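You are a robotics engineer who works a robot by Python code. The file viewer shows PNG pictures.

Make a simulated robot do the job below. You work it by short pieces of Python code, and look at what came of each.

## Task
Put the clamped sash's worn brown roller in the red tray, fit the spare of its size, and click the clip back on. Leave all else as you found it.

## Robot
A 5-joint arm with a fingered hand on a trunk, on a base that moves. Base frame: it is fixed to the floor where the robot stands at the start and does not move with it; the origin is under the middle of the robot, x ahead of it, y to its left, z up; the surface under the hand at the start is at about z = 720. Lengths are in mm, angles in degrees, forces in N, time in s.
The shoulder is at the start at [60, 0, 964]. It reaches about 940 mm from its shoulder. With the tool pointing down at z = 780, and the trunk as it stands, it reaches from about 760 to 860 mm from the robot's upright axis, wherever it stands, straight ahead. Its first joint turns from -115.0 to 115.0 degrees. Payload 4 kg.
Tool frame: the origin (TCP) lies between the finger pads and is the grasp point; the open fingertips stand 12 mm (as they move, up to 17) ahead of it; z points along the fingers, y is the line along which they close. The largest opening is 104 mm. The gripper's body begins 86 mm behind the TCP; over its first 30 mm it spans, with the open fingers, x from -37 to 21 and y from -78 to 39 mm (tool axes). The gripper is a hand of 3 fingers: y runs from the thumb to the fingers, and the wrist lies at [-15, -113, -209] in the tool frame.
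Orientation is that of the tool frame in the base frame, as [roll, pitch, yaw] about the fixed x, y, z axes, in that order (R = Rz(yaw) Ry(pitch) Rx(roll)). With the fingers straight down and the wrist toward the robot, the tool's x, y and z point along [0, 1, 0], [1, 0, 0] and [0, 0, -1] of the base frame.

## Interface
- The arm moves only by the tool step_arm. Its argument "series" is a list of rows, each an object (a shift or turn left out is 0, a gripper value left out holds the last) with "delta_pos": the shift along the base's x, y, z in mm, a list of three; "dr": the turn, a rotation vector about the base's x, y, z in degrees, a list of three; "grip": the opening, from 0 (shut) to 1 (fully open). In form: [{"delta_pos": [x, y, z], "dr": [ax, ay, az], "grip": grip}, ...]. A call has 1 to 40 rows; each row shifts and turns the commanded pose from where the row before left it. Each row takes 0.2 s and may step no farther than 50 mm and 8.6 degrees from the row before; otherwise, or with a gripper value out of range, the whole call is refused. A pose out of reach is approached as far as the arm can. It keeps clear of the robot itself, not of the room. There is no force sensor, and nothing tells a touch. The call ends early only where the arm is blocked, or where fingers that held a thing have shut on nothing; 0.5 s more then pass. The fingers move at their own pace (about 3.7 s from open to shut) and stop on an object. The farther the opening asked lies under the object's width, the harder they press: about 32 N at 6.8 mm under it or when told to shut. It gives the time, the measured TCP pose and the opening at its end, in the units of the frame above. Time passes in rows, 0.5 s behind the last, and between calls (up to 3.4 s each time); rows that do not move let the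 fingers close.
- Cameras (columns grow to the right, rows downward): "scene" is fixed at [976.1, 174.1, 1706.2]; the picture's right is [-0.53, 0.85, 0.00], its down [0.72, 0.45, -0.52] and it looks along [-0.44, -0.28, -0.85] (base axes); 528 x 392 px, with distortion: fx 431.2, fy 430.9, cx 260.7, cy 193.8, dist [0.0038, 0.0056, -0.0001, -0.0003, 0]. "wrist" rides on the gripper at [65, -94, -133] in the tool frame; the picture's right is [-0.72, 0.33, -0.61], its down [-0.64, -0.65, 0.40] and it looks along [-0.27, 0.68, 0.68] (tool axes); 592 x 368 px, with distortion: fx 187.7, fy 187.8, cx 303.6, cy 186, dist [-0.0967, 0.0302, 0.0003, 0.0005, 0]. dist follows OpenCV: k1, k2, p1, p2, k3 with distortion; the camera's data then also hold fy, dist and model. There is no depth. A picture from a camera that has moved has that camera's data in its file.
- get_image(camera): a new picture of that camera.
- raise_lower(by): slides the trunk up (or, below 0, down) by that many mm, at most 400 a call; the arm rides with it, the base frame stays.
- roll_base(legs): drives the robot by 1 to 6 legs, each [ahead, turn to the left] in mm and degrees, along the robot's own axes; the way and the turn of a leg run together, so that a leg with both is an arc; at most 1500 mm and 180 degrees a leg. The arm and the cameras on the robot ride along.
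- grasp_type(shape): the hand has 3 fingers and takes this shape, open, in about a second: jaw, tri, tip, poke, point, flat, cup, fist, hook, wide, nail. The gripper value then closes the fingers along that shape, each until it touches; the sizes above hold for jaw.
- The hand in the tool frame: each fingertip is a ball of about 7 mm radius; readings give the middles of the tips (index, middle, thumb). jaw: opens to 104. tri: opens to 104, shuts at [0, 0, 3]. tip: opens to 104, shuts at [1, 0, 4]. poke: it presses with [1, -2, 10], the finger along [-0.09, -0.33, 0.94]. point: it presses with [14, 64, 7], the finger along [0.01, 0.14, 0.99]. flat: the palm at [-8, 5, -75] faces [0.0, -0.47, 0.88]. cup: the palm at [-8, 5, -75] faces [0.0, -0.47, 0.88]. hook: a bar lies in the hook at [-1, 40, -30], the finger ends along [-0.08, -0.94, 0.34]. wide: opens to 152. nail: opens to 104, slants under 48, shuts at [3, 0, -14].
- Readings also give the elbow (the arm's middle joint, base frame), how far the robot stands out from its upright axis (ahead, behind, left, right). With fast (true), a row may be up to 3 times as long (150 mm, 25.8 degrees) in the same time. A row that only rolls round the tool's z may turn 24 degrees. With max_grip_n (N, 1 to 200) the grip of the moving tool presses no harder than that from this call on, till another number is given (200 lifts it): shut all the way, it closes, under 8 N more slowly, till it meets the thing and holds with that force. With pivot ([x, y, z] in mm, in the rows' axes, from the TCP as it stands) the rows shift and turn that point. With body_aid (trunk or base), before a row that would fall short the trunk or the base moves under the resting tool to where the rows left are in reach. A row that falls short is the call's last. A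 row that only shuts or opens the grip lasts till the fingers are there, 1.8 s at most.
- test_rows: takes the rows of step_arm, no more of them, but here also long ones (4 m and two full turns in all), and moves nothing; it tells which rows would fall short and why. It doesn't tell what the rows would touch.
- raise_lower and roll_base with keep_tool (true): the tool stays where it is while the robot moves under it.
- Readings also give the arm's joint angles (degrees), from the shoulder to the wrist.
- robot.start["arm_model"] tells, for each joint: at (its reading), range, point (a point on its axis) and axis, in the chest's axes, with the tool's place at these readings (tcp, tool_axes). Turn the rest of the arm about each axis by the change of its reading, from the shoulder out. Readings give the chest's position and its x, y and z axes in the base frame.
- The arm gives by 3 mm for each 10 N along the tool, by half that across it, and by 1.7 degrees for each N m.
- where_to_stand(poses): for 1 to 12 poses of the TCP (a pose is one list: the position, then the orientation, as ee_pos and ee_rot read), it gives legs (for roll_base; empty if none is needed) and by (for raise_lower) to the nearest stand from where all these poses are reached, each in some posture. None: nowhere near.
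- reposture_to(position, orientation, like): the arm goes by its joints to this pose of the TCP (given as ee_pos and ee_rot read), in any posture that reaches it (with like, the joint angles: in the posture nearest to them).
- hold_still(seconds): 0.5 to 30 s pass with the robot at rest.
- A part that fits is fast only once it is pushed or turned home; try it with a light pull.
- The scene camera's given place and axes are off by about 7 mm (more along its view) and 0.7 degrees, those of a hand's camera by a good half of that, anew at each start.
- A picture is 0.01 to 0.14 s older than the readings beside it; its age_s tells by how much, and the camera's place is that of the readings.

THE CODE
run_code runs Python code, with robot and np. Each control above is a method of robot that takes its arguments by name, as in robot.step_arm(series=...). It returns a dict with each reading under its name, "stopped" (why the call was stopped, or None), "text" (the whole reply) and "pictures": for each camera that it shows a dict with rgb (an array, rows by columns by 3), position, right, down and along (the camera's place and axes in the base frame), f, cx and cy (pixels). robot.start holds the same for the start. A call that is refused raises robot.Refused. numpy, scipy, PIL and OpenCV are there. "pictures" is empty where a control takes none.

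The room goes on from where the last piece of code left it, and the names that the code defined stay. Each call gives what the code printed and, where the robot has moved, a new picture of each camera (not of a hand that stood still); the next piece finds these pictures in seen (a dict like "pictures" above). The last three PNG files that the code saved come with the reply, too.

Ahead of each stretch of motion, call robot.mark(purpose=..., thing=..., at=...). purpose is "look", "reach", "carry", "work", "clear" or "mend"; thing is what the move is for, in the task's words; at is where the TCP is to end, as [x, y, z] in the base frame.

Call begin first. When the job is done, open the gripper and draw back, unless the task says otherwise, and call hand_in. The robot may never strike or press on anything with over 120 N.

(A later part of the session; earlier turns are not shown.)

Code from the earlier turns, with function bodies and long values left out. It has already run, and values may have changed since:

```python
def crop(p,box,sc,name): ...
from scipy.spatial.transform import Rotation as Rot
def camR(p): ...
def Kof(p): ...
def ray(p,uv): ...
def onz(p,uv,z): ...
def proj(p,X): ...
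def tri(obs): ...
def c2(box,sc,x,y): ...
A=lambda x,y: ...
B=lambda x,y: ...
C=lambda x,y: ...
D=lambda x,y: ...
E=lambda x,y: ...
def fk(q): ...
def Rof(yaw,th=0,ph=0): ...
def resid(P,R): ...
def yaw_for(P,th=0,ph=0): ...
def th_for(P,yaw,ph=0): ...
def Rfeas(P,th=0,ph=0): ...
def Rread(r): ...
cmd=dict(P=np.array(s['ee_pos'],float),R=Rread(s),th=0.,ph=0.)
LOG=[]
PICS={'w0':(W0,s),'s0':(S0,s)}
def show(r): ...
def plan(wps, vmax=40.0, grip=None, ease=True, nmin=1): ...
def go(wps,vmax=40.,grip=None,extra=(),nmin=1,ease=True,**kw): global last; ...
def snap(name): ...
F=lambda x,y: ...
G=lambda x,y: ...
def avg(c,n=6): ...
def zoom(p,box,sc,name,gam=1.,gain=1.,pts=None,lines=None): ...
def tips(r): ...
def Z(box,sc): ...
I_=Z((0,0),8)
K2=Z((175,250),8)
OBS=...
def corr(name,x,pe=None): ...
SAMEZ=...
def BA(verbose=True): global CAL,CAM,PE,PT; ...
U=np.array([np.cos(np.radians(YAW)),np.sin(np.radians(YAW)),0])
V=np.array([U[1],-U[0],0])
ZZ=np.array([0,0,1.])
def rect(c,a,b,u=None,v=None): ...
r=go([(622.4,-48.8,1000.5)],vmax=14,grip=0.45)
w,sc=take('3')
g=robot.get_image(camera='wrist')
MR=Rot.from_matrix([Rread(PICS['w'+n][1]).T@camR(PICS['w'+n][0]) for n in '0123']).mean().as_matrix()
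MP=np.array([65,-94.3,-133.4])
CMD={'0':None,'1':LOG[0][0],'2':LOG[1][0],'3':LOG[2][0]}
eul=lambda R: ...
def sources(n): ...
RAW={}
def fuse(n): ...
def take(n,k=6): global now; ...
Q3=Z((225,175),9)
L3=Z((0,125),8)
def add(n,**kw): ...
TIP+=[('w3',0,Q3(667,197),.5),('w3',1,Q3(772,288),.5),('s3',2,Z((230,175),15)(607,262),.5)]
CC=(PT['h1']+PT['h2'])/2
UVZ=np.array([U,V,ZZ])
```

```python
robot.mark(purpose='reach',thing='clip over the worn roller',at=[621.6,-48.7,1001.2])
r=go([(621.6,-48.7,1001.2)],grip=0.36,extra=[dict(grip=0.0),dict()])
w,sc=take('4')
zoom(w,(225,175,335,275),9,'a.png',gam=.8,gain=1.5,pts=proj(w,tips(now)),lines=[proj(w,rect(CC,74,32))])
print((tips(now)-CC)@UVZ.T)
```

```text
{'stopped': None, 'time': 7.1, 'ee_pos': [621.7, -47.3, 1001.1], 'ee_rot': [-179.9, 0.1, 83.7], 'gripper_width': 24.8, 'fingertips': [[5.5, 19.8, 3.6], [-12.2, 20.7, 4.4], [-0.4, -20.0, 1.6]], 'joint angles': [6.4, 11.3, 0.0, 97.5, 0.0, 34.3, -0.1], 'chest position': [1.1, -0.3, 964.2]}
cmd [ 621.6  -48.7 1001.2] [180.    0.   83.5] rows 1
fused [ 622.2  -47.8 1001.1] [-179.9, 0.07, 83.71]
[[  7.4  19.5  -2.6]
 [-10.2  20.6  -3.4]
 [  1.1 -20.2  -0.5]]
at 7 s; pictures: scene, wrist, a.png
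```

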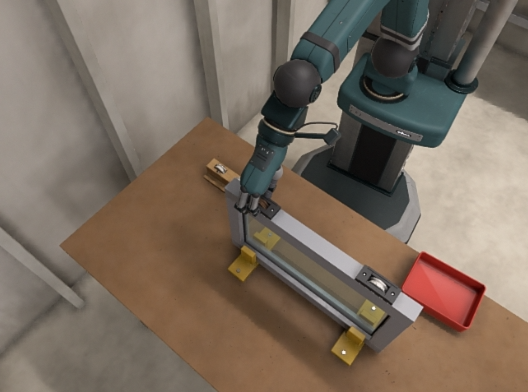

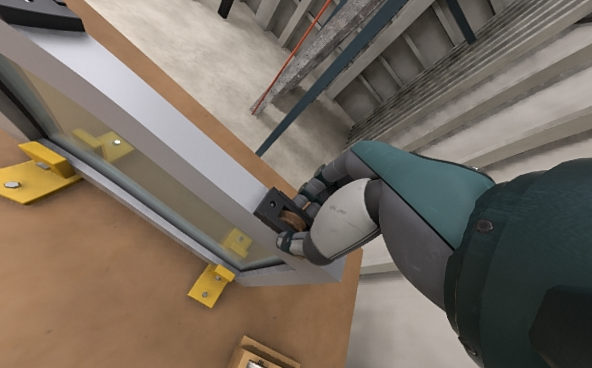

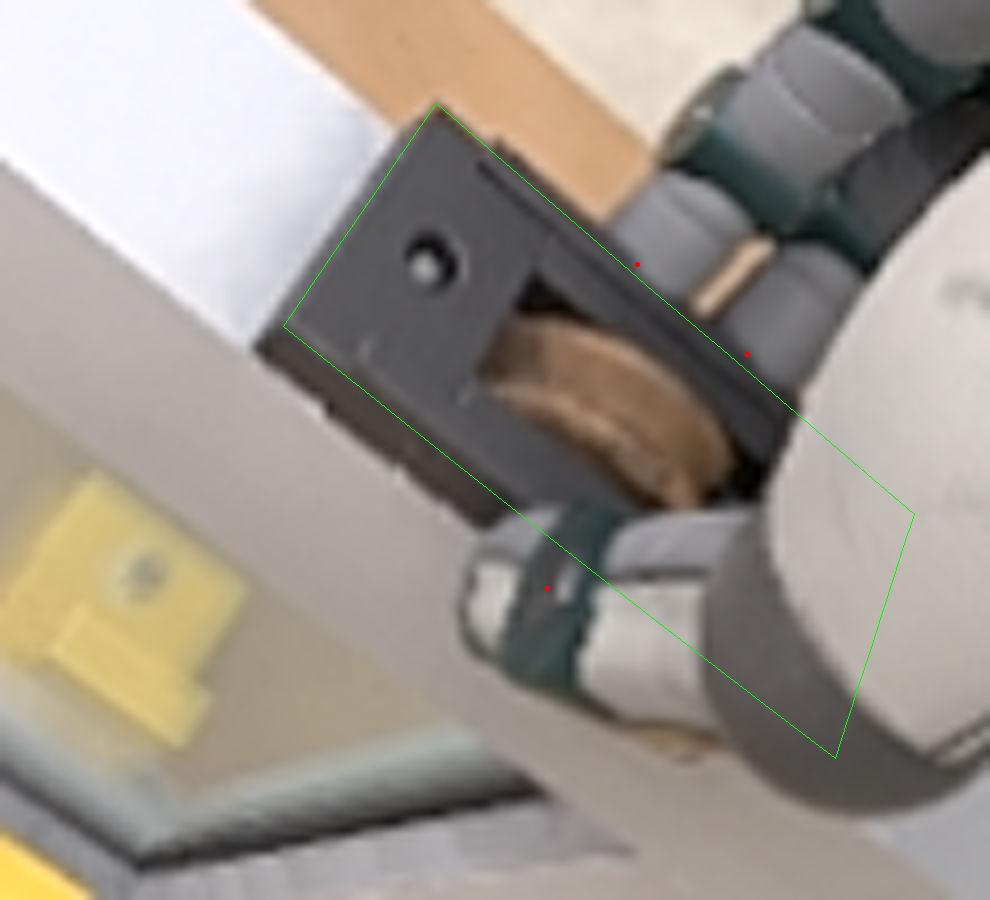

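```python
GRASP_CLIP=dict(cmd);GRASP_CLIP_READ=now
robot.mark(purpose='work',thing='clip over the worn roller',at=[621.6,-48.7,1026])
r=go([(621.6,-48.7,1026)],vmax=4)
w,sc=take('5')
off=np.array(now['ee_pos'])-GRASP_CLIP_READ['ee_pos']
zoom(w,(225,175,335,275),9,'a.png',gam=.8,gain=1.5,pts=proj(w,tips(now)),lines=[proj(w,rect(CC+off,74,32))])
zoom(sc,(230,170,295,225),15,'b.png',gam=.8,gain=1.5,pts=proj(sc,tips(now)),lines=[proj(sc,rect(CC+off,74,32))])
```

```text
{'stopped': None, 'time': 9.4, 'ee_pos': [622.4, -48.9, 1025.8], 'ee_rot': [-179.9, 0.1, 83.7], 'gripper_width': 23.8, 'fingertips': [[5.5, 19.8, 3.6], [-11.6, 19.4, 4.7], [0.1, -20.3, 2.6]], 'joint angles': [6.4, 10.4, 0.0, 94.5, 0.0, 38.2, 0.0], 'chest position': [0.9, -0.3, 964.2]}
cmd [ 621.6  -48.7 1026. ] [180.    0.   83.5] rows 9
fused [ 621.9  -47.9 1026.5] [-179.9, 0.03, 83.63]
at 9 s; pictures: scene, wrist, a.png, b.png
```

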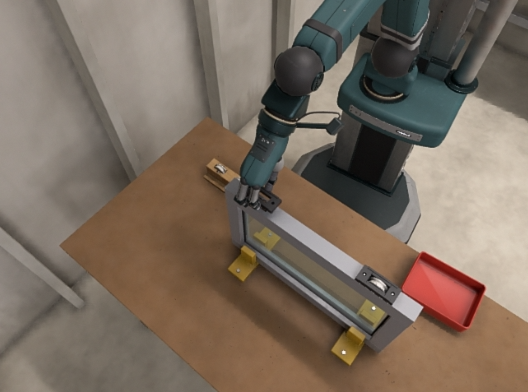

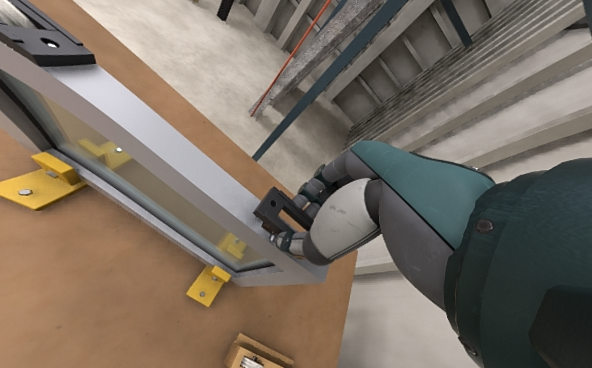

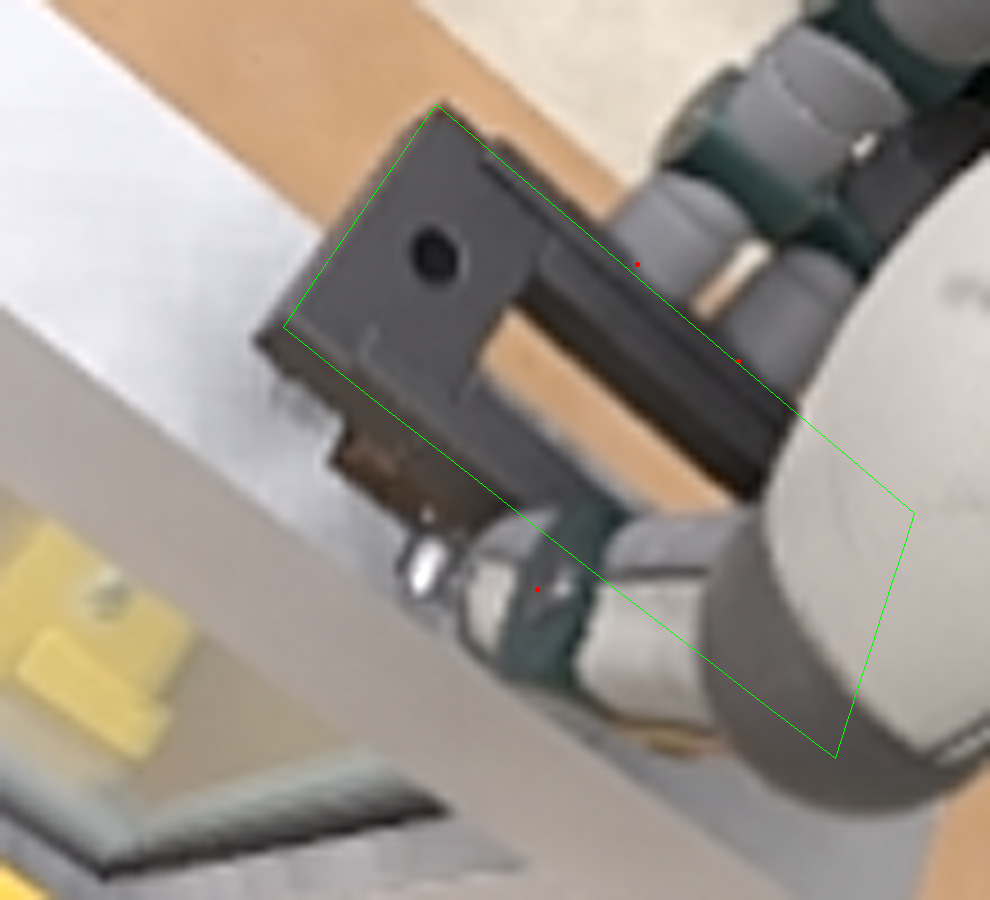

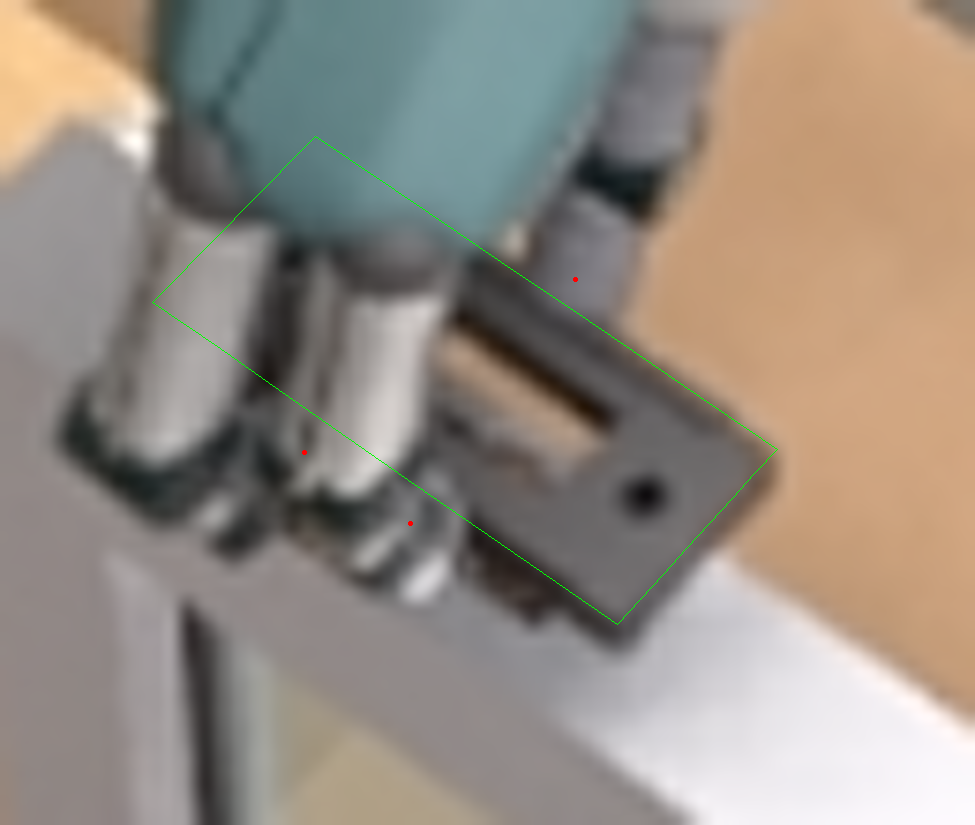

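```python
S5=Z((230,170),15)
C5=CC+off
def onplane(p,uv,P0,n):
    o,d=ray(p,uv);return o+d*((P0-o)@n)/(d@n)
for v in (-16,-15,-14,-12,-10,-8):
    print(v,'wrist',UVZ@(onplane(w,Q3(326,463),C5+v*V,V)-C5),'scene',UVZ@(onplane(sc,S5(537,627),C5-v*V,V)-C5))
print(UVZ@(onplane(w,Q3(250,342),C5-16*V,V)-C5),UVZ@(onplane(sc,S5(620,660),C5+16*V,V)-C5))
print('stud',UVZ@(onplane(w,Q3(432,545),CC,V)-CC),UVZ@(onplane(w,Q3(418,590),CC,V)-CC),UVZ@(onplane(sc,S5(432,570),CC,V)-CC))
zoom(w,(245,200,305,255),16,'a.png',gam=.7,gain=1.6)
zoom(sc,(245,190,285,225),24,'b.png',gam=.7,gain=1.6)
```

```text
-16 wrist [ 22.5 -16.  -16. ] scene [ 24.7  16.  -14.3]
-15 wrist [ 22.  -15.  -17.9] scene [ 23.9  15.  -16.5]
-14 wrist [ 21.5 -14.  -19.8] scene [ 23.1  14.  -18.8]
-12 wrist [ 20.5 -12.  -23.7] scene [ 21.6  12.  -23.3]
-10 wrist [ 19.4 -10.  -27.6] scene [ 20.   10.  -27.8]
-8 wrist [ 18.4  -8.  -31.5] scene [ 18.5   8.  -32.3]
[ 37.7 -16.   -6. ] [37.6 16.  -8.1]
stud [ -3.2   0.  -22.4] [ -8.9  -0.  -34.8] [ -5.2   0.  -28.6]
at 9 s; pictures: a.png, b.png
```

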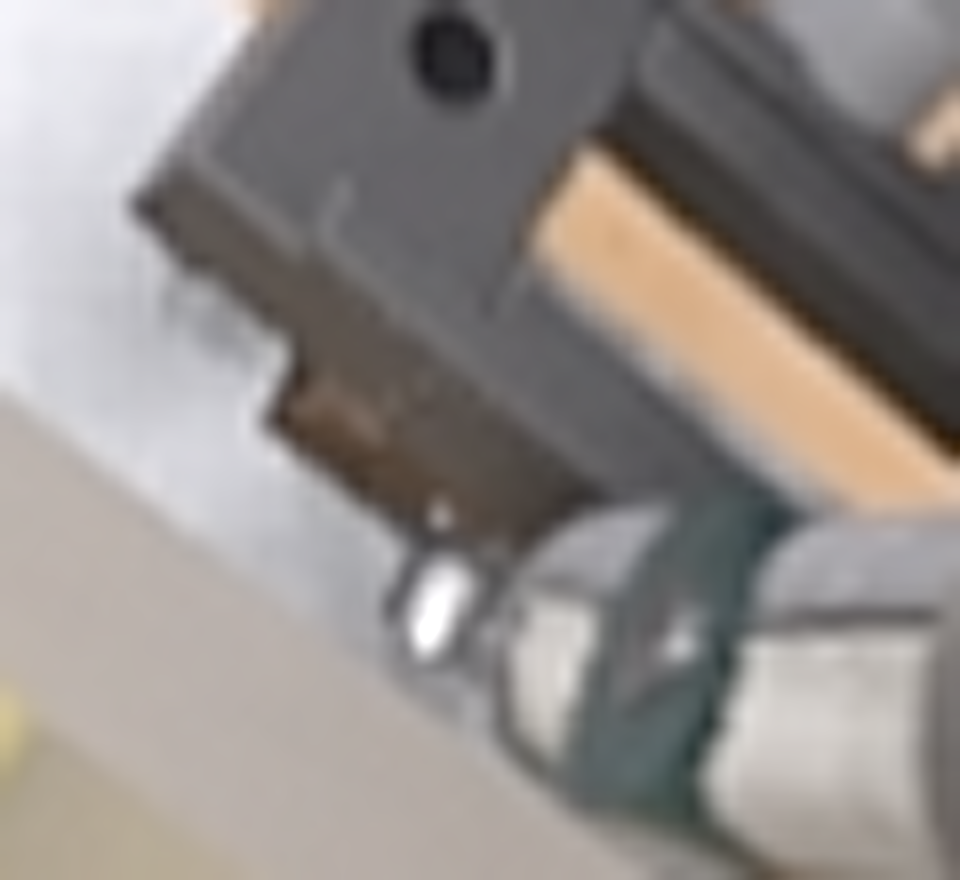

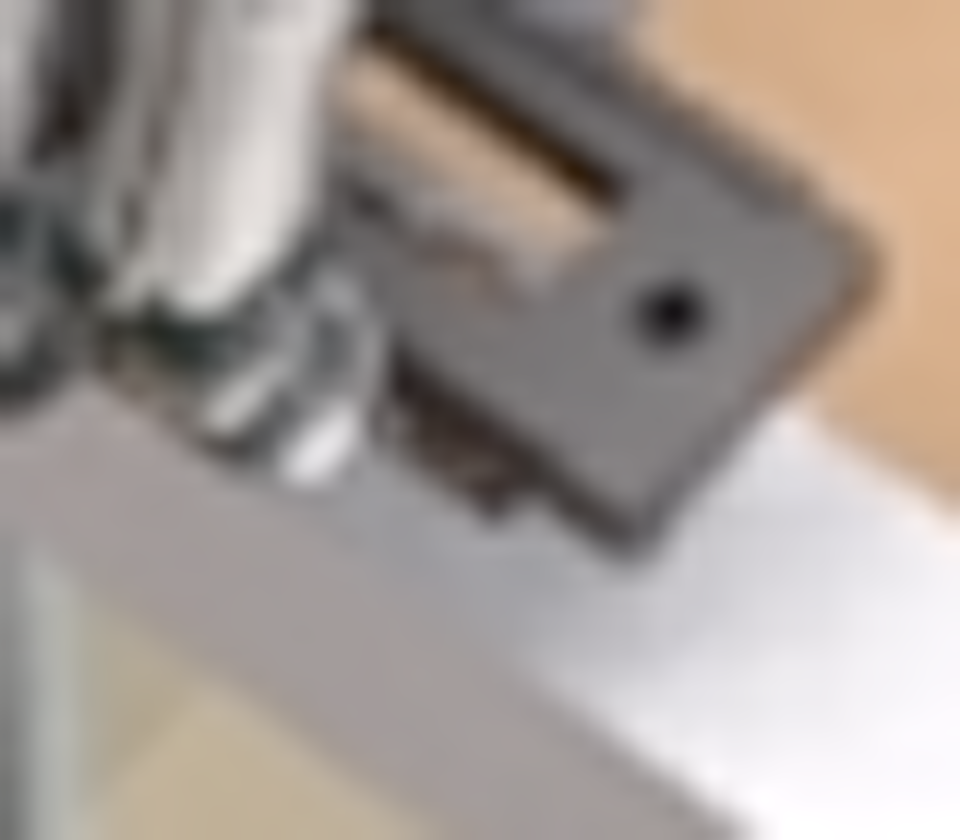

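```python
ZT=991.8
print(UVZ@(onz(w,Q3(326,463),ZT)-CC),UVZ@(onz(sc,S5(537,627),ZT)-CC))
print('bright',UVZ@(onz(w,Q3(425,570),ZT)-CC),UVZ@(onz(sc,S5(425,580),ZT)-CC))
for d in (85,90,100,120):
    P=np.array(GRASP_CLIP['P'])+d*U;print(d,P,yaw_for(P))
```

```text
[17.7 -7.2 -8.3] [17.9  7.1 -8.3]
bright [  1.1 -10.3  -8.3] [ 2.4 10.7 -8.3]
85 [ 632.    35.7 1001.2] 92.0583714797139
90 [ 632.6   40.6 1001.2] 92.55146491179345
100 [ 633.8   50.6 1001.2] 93.53298258811444
120 [ 636.2   70.4 1001.2] 95.4755886568598
at 9 s; pictures: none, as the robot has not moved
```

```python
PARK=np.array(GRASP_CLIP['P'])+95*U+0.7*V;PARK[2]=1000.8
robot.mark(purpose='carry',thing='clip',at=PARK.tolist())
a=PARK-20*U;a[2]=1024;b=PARK.copy();b[2]=1009
rows1,e1=plan([a,b],vmax=25);sv=dict(cmd);cmd.update(e1);rows2,e2=plan([PARK],vmax=3,ease=False);cmd.update(sv)
def run(parts,**kw):
    # parts: list of (waypoints, vmax, grip, ease) or raw rows
    global last
    rows=[]
    for p in parts:
        if isinstance(p,dict): rows.append(p);continue
        rr,e=plan(*p);rows+=rr;cmd.update(e)
    assert len(rows)<=40,len(rows)
    r=robot.step_arm(series=rows,**kw);last=r;LOG.append((dict(cmd),r));show(r)
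    print('cmd',cmd['P'],eul(cmd['R']),'rows',len(rows))
    if r['stopped']: print(r['text'])
    return r
r=run([([a,b],25,None,True),([PARK],3,None,False)])
w,sc=take('6')
zoom(w,(225,175,335,275),9,'a.png',gam=.8,gain=1.5)
zoom(sc,(230,170,320,245),11,'b.png',gam=.8,gain=1.3)
```

```text
{'stopped': None, 'time': 12.0, 'ee_pos': [634.0, 45.6, 1001.7], 'ee_rot': [-179.9, -0.1, 92.9], 'gripper_width': 22.8, 'fingertips': [[7.4, 18.7, 4.3], [-10.3, 21.2, 3.4], [-0.6, -20.5, 1.6]], 'joint angles': [-3.0, 13.1, 0.0, 95.1, 0.0, 34.8, 0.1], 'chest position': [0.9, -0.3, 964.3]}
cmd [ 633.9   45.5 1000.8] [180.0, 0.0, 93.03] rows 10
fused [ 633.8   45.4 1001.7] [-179.97, -0.06, 92.94]
at 12 s; pictures: scene, wrist, a.png, b.png
```

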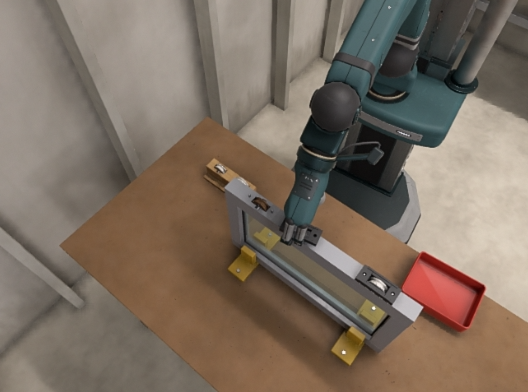

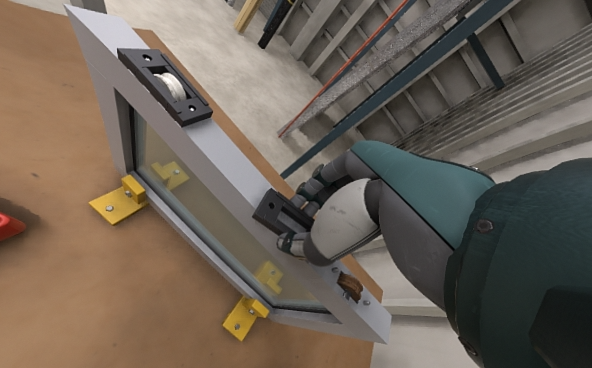

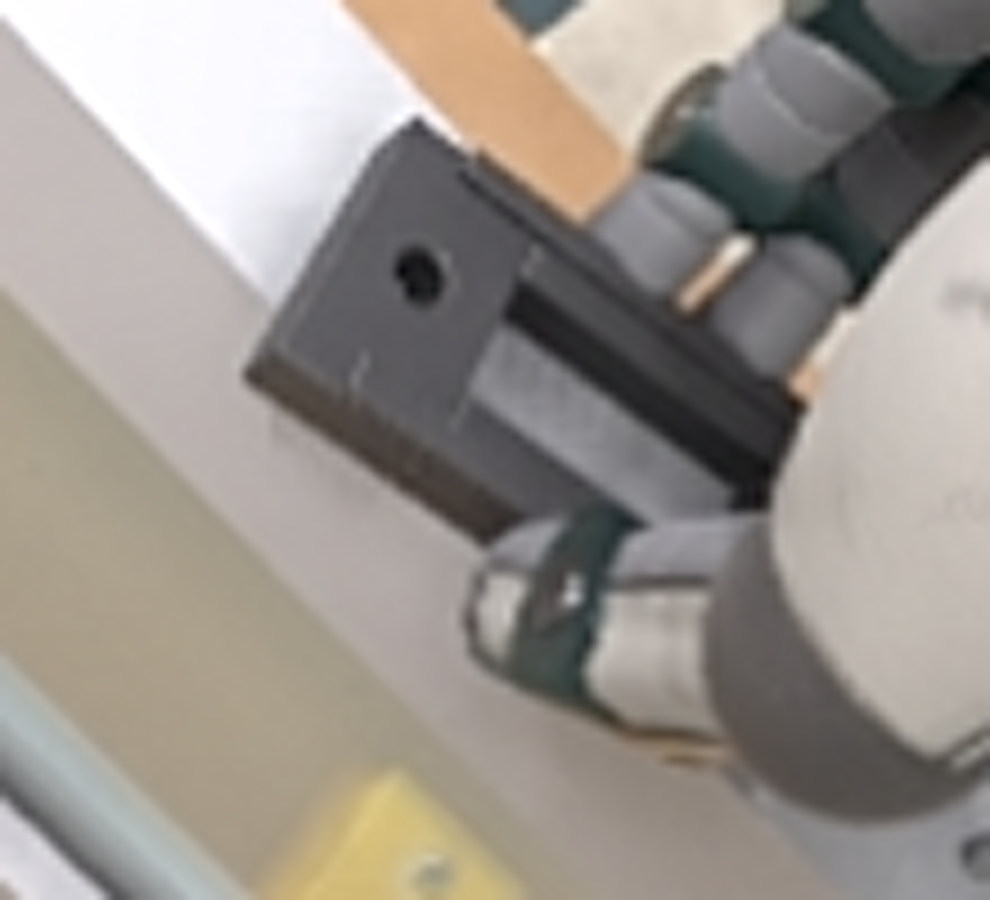

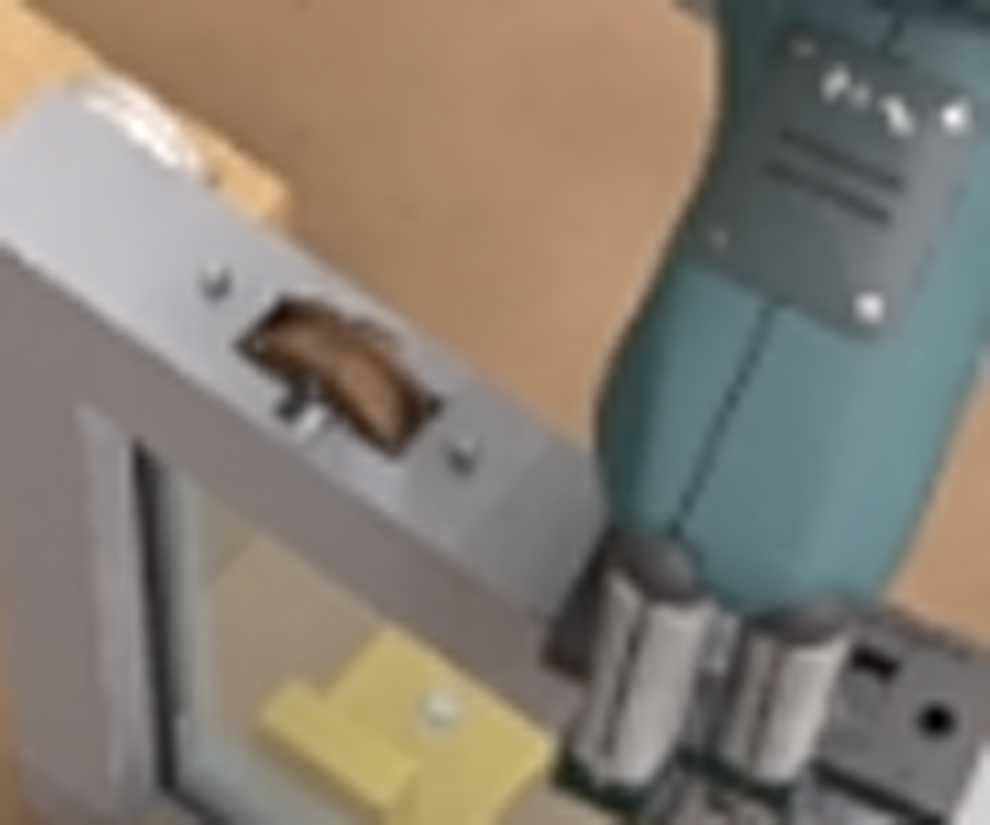

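```python
ZC=1000.1
a_=onz(w,Q3(417,115),ZC);b_=onz(w,Q3(270,345),ZC);h_=onz(w,Q3(420,274),ZC)
print(UVZ@(a_-CC),UVZ@(b_-CC),UVZ@(h_-CC))
S6=Z((230,170),11)
print(UVZ@(onz(sc,S6(936,718),ZC)-CC),UVZ@(onz(sc,S6(542,645),ZC)-CC))
zoom(w,(320,255,400,350),10,'a.png',gam=.8,gain=1.5)
zoom(w,(105,35,225,135),9,'b.png',gam=.8,gain=1.2)
zoom(sc,(244,188,282,220),26,'c.png',gam=.8,gain=1.3)
```

```text
[133.6   7.8   0. ] [127.5 -23.3   0. ] [121.9  -5.6   0. ]
[121.7  -7.3   0. ] [62.3 23.1  0. ]
at 12 s; pictures: a.png, b.png, c.png
```

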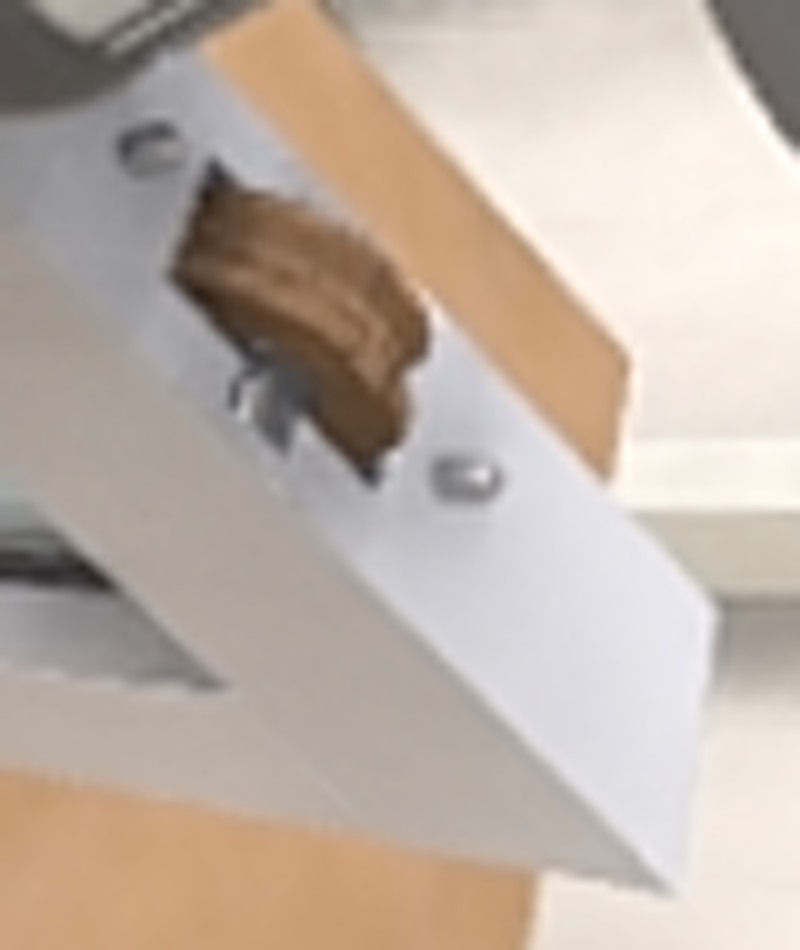

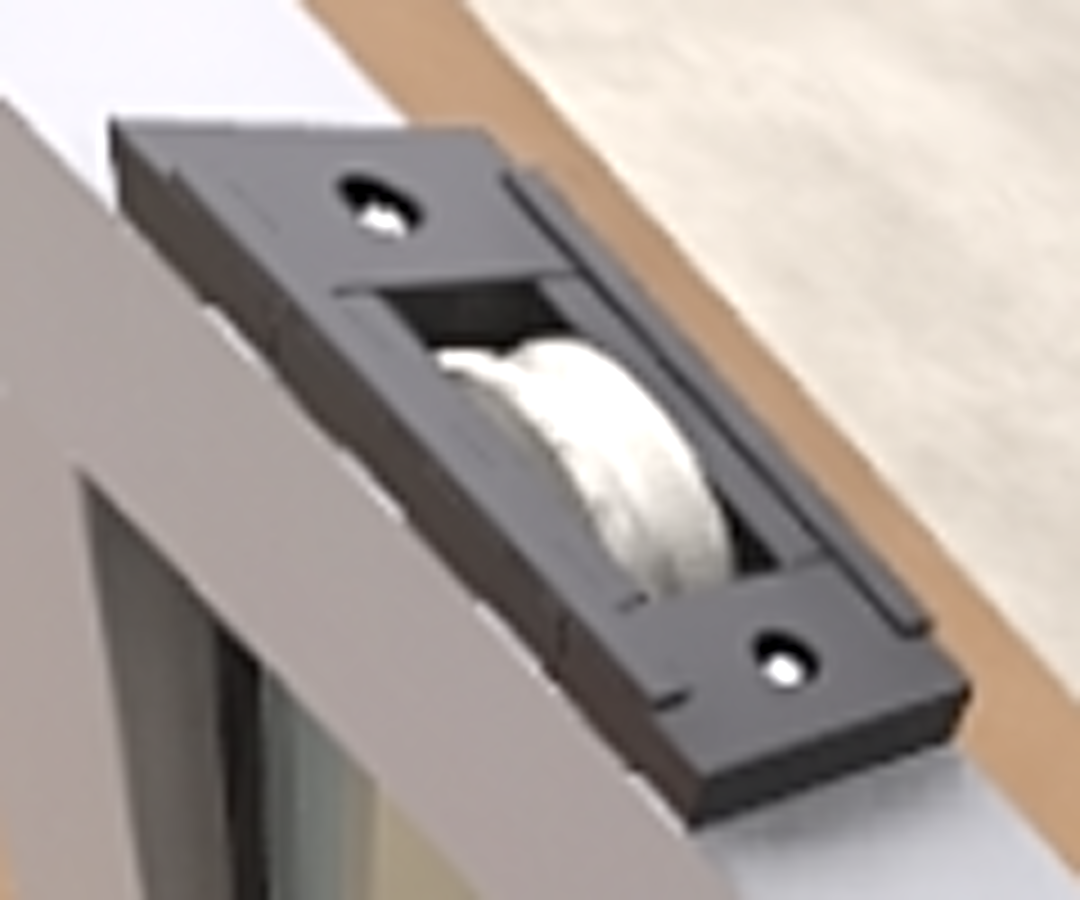

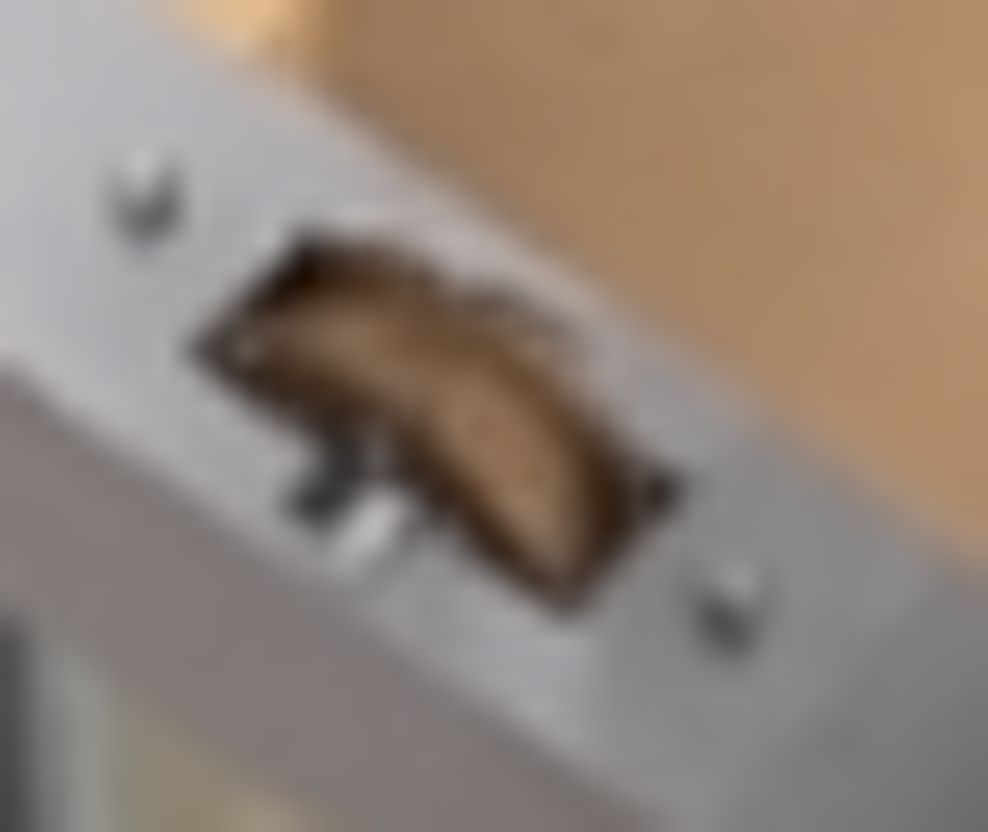

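```python
robot.mark(purpose='clear',thing='clip',at=[PARK[0],PARK[1],1022])
r=run([dict(grip=0.44)])
w,sc=take('7')
zoom(w,(225,175,335,275),9,'a.png',gam=.8,gain=1.5)
robot.mark(purpose='reach',thing='worn brown roller',at=[CC[0],CC[1],1004])
a=PARK.copy();a[2]=1016;b=PARK-25*U;b[2]=1030;c=CC.copy();c[2]=1032
r=run([([a,b,c],22,None,True)])
r=robot.grasp_type(shape='tip');last=r;show(r)
w,sc=take('8')
zoom(w,(130,80,340,290),5,'b.png',gam=.8,gain=1.3,pts=proj(w,tips(now)))
zoom(sc,(230,160,330,255),10,'c.png',gam=.8,gain=1.3,pts=proj(sc,tips(now)))
```

```text
{'stopped': None, 'time': 13.1, 'ee_pos': [634.0, 45.6, 1001.4], 'ee_rot': [-179.9, -0.1, 92.9], 'gripper_width': 45.9, 'fingertips': [[5.9, 29.3, 4.3], [-10.7, 30.3, 3.8], [0.3, -32.3, 3.5]], 'joint angles': [-3.0, 13.2, 0.0, 95.1, 0.0, 34.8, 0.2], 'chest position': [0.9, -0.3, 964.2]}
cmd [ 633.9   45.5 1000.8] [180.0, 0.0, 93.03] rows 1
fused [ 633.9   45.4 1000.8] [-179.9, -0.1, 92.88]
{'stopped': None, 'time': 15.2, 'ee_pos': [622.5, -48.3, 1031.5], 'ee_rot': [-179.9, -0.1, 83.3], 'gripper_width': 46.4, 'fingertips': [[5.9, 29.3, 4.3], [-10.7, 30.3, 3.8], [0.4, -31.3, 2.5]], 'joint angles': [6.5, 10.4, 0.0, 93.6, 0.0, 38.9, 0.3], 'chest position': [1.1, -0.3, 964.2]}
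cmd [ 622.2  -49.5 1032. ] [180.0, 0.0, 83.43] rows 8
{'stopped': None, 'time': 16.1, 'ee_pos': [622.3, -48.7, 1031.7], 'ee_rot': [180.0, -0.1, 83.3], 'gripper_width': 95.6, 'fingertips': [[0.4, 53.7, 4.0], [-8.7, -2.7, -44.9], [-0.6, -58.5, 1.9]], 'joint angles': [6.5, 10.4, 0.0, 93.6, 0.0, 38.9, 0.2], 'chest position': [0.9, -0.3, 964.2]}
fused [ 622.9  -48.8 1032.3] [179.92, -0.11, 83.34]
at 17 s; pictures: scene, wrist, a.png, b.png, c.png
```

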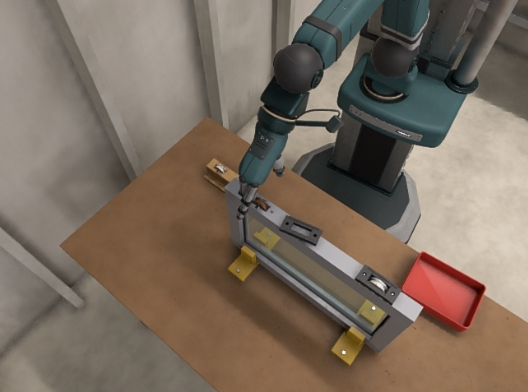

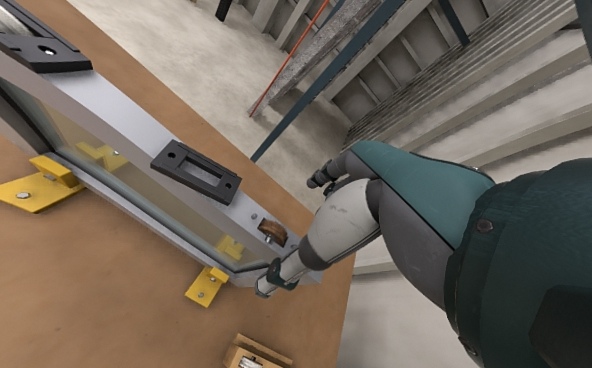

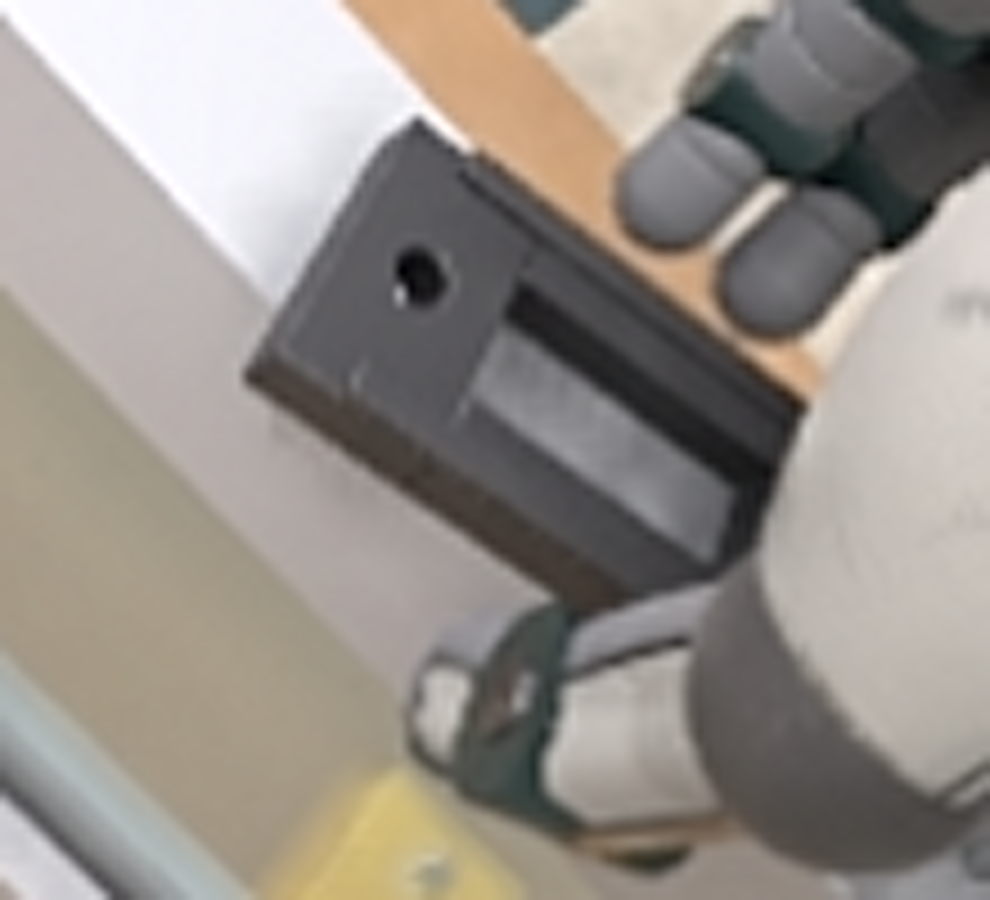

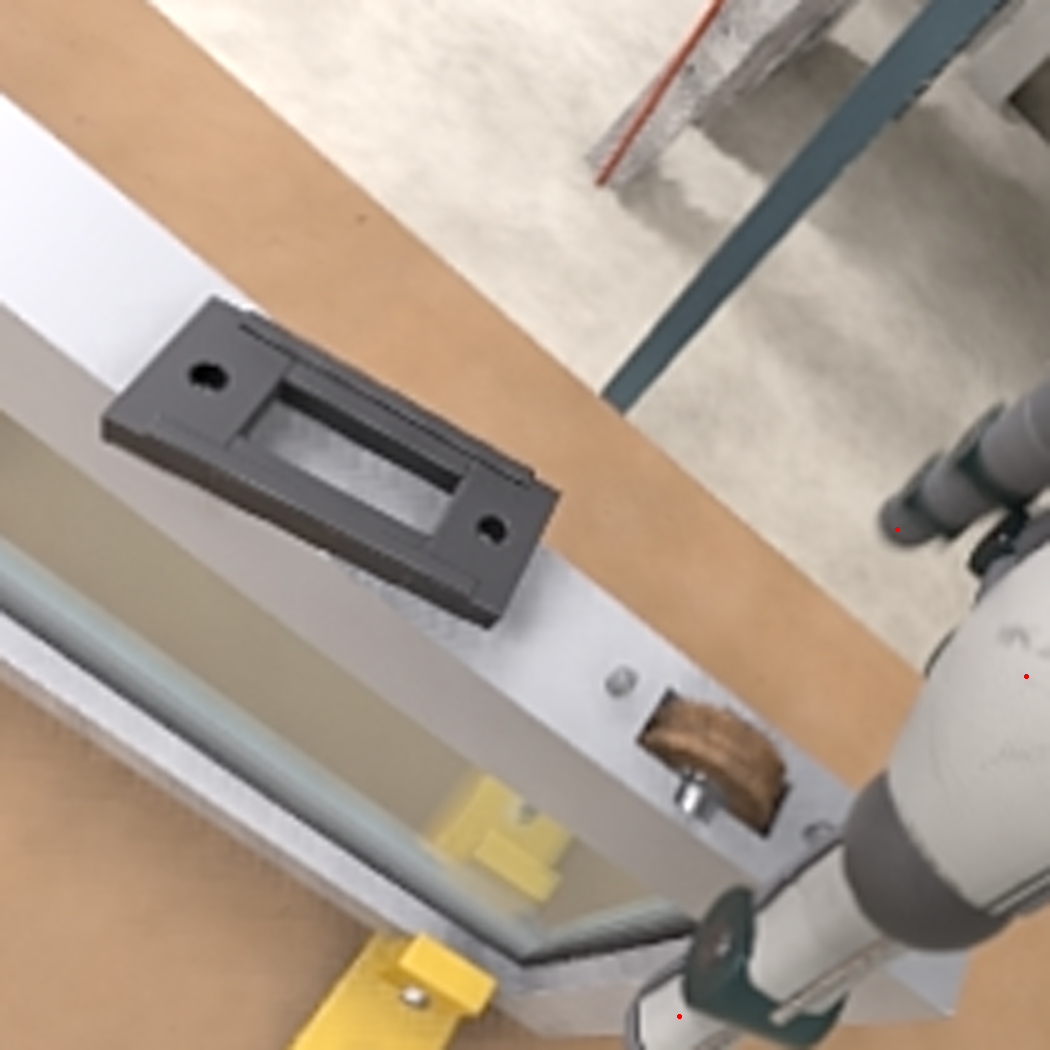

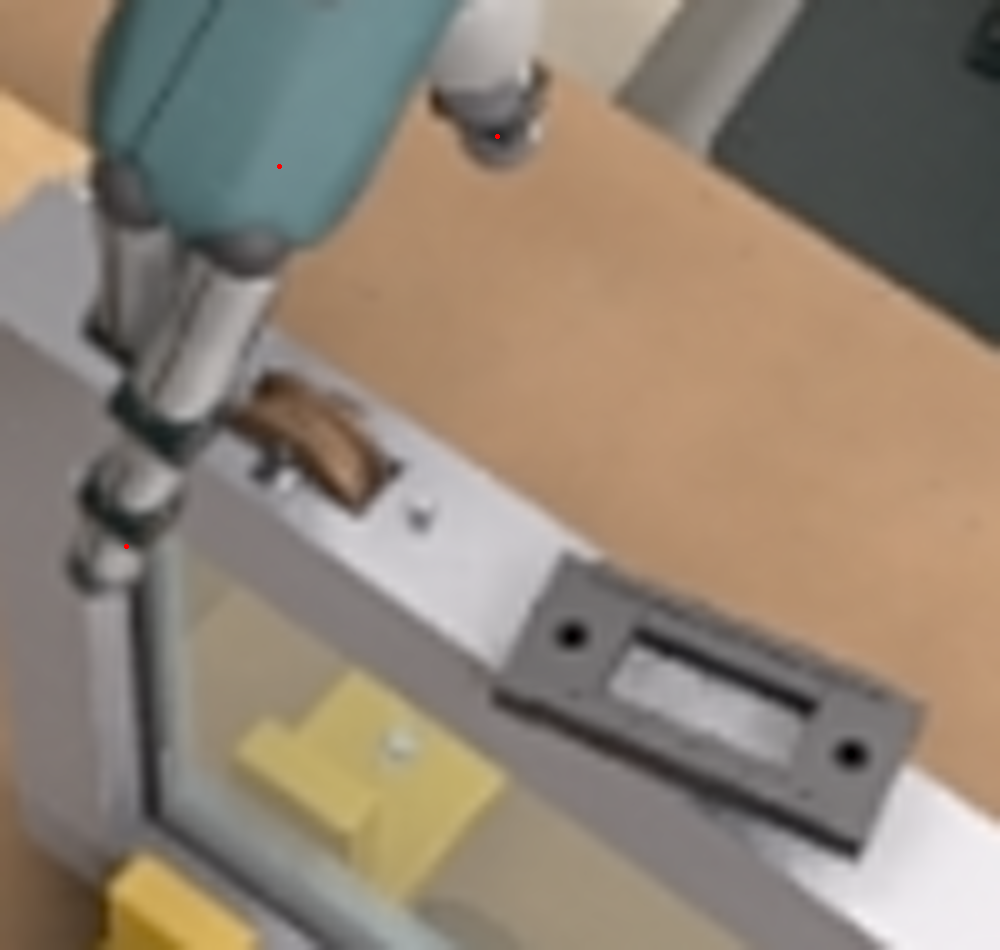

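```python
def circ(c,rad,u=None,z=None,a0=0,a1=360):
    u=U if u is None else u;z=ZZ if z is None else z
    t=np.radians(np.linspace(a0,a1,40));return c+rad*(np.cos(t)[:,None]*u+np.sin(t)[:,None]*z)
def roller_lines(p,c,rad=16,t=11,u=None,v=None,z=None,a0=-10,a1=190,L=25):
    v=V if v is None else v
    return [proj(p,circ(c+sg*t/2*v,rad,u,z,a0,a1)) for sg in(1,-1)]+[proj(p,circ(c+sg*L/2*v,2.5,u,z)) for sg in (1,-1)]
PK=CC.copy();PK[2]=ZT
RC=PK+[0,0,-1]
for nm,p,box,scl in (('a.png',CAM['w8'],(245,205,300,255),18),('b.png',CAM['w6'],(325,260,378,312),18),('c.png',CAM['s6'],(244,188,282,220),26)):
    zoom(p,box,scl,nm,gam=.8,gain=1.3,lines=roller_lines(p,RC)+[proj(p,rect(PK,36,14.4))],pts=proj(p,[PK+28*U,PK-28*U,PK+28*U+5*ZZ,PK-28*U+5*ZZ]))
```

```text
at 17 s; pictures: a.png, b.png, c.png
```

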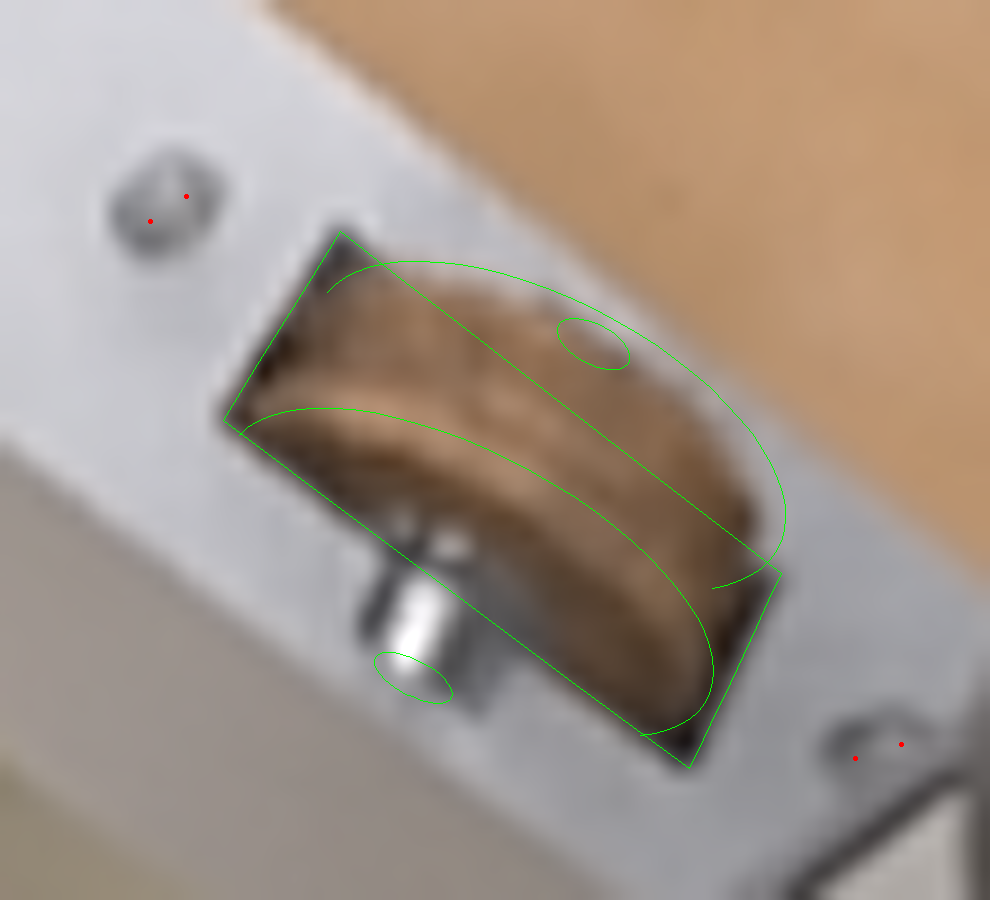

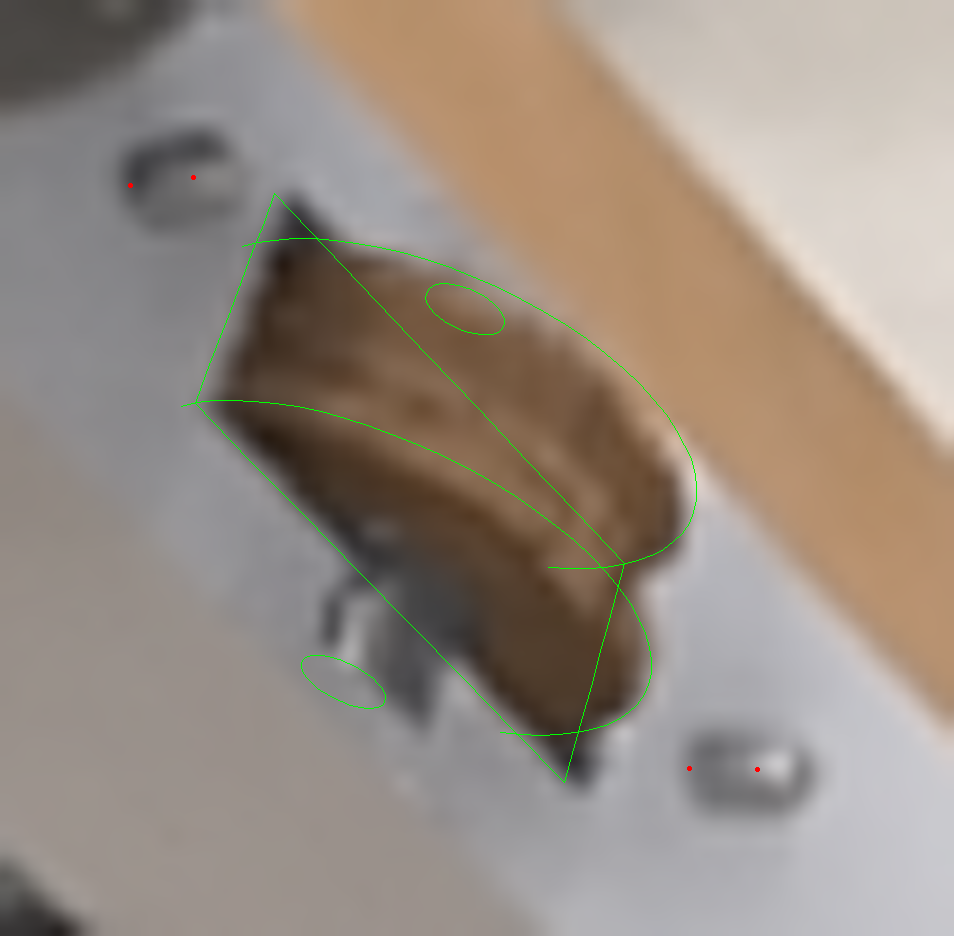

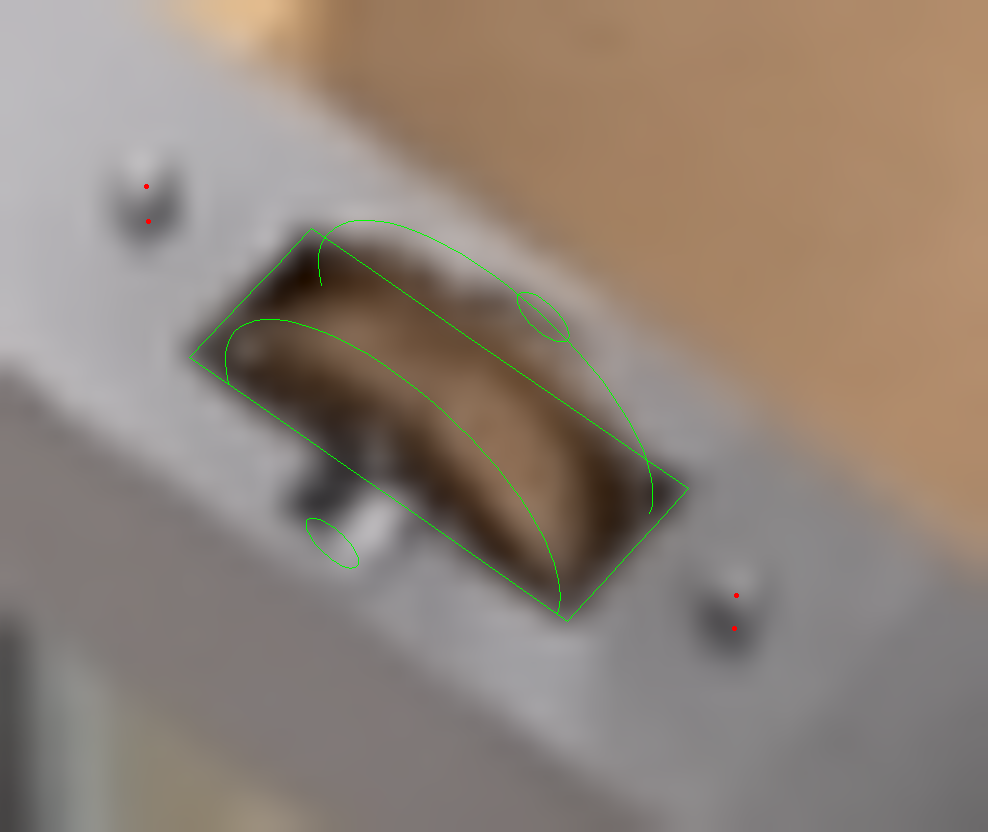

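```python
GR=PK.copy();GR[2]=1003.5;GR-=0.5*U
robot.mark(purpose='reach',thing='worn brown roller',at=GR.tolist())
r=run([([GR],3,0.24,True)])
w,sc=take('9')
RC=PK+[0,0,-2.5]
zoom(w,(245,185,335,265),11,'a.png',gam=.8,gain=1.3,pts=proj(w,tips(now)),lines=[proj(w,rect(PK,36,14.4))])
zoom(sc,(235,175,290,225),18,'b.png',gam=.8,gain=1.3,pts=proj(sc,tips(now)))
print((tips(now)-PK)@UVZ.T)
```

```text
{'stopped': None, 'time': 20.7, 'ee_pos': [622.4, -49.4, 1001.7], 'ee_rot': [180.0, -0.1, 83.3], 'gripper_width': 25.3, 'fingertips': [[-0.1, 19.5, 3.9], [-8.9, -4.0, -47.0], [0.9, -19.8, 3.5]], 'joint angles': [6.5, 11.2, 0.0, 97.2, 0.0, 34.5, 0.2], 'chest position': [0.9, -0.3, 964.2]}
cmd [ 622.2  -50.  1003.5] [180.0, 0.0, 83.38] rows 12
fused [ 622.7  -49.1 1003.7] [179.93, -0.11, 83.35]
[[  0.5  19.9   8. ]
 [ -8.5  -3.6  58.9]
 [  1.3 -19.4   8.4]]
at 21 s; pictures: scene, wrist, a.png, b.png
```

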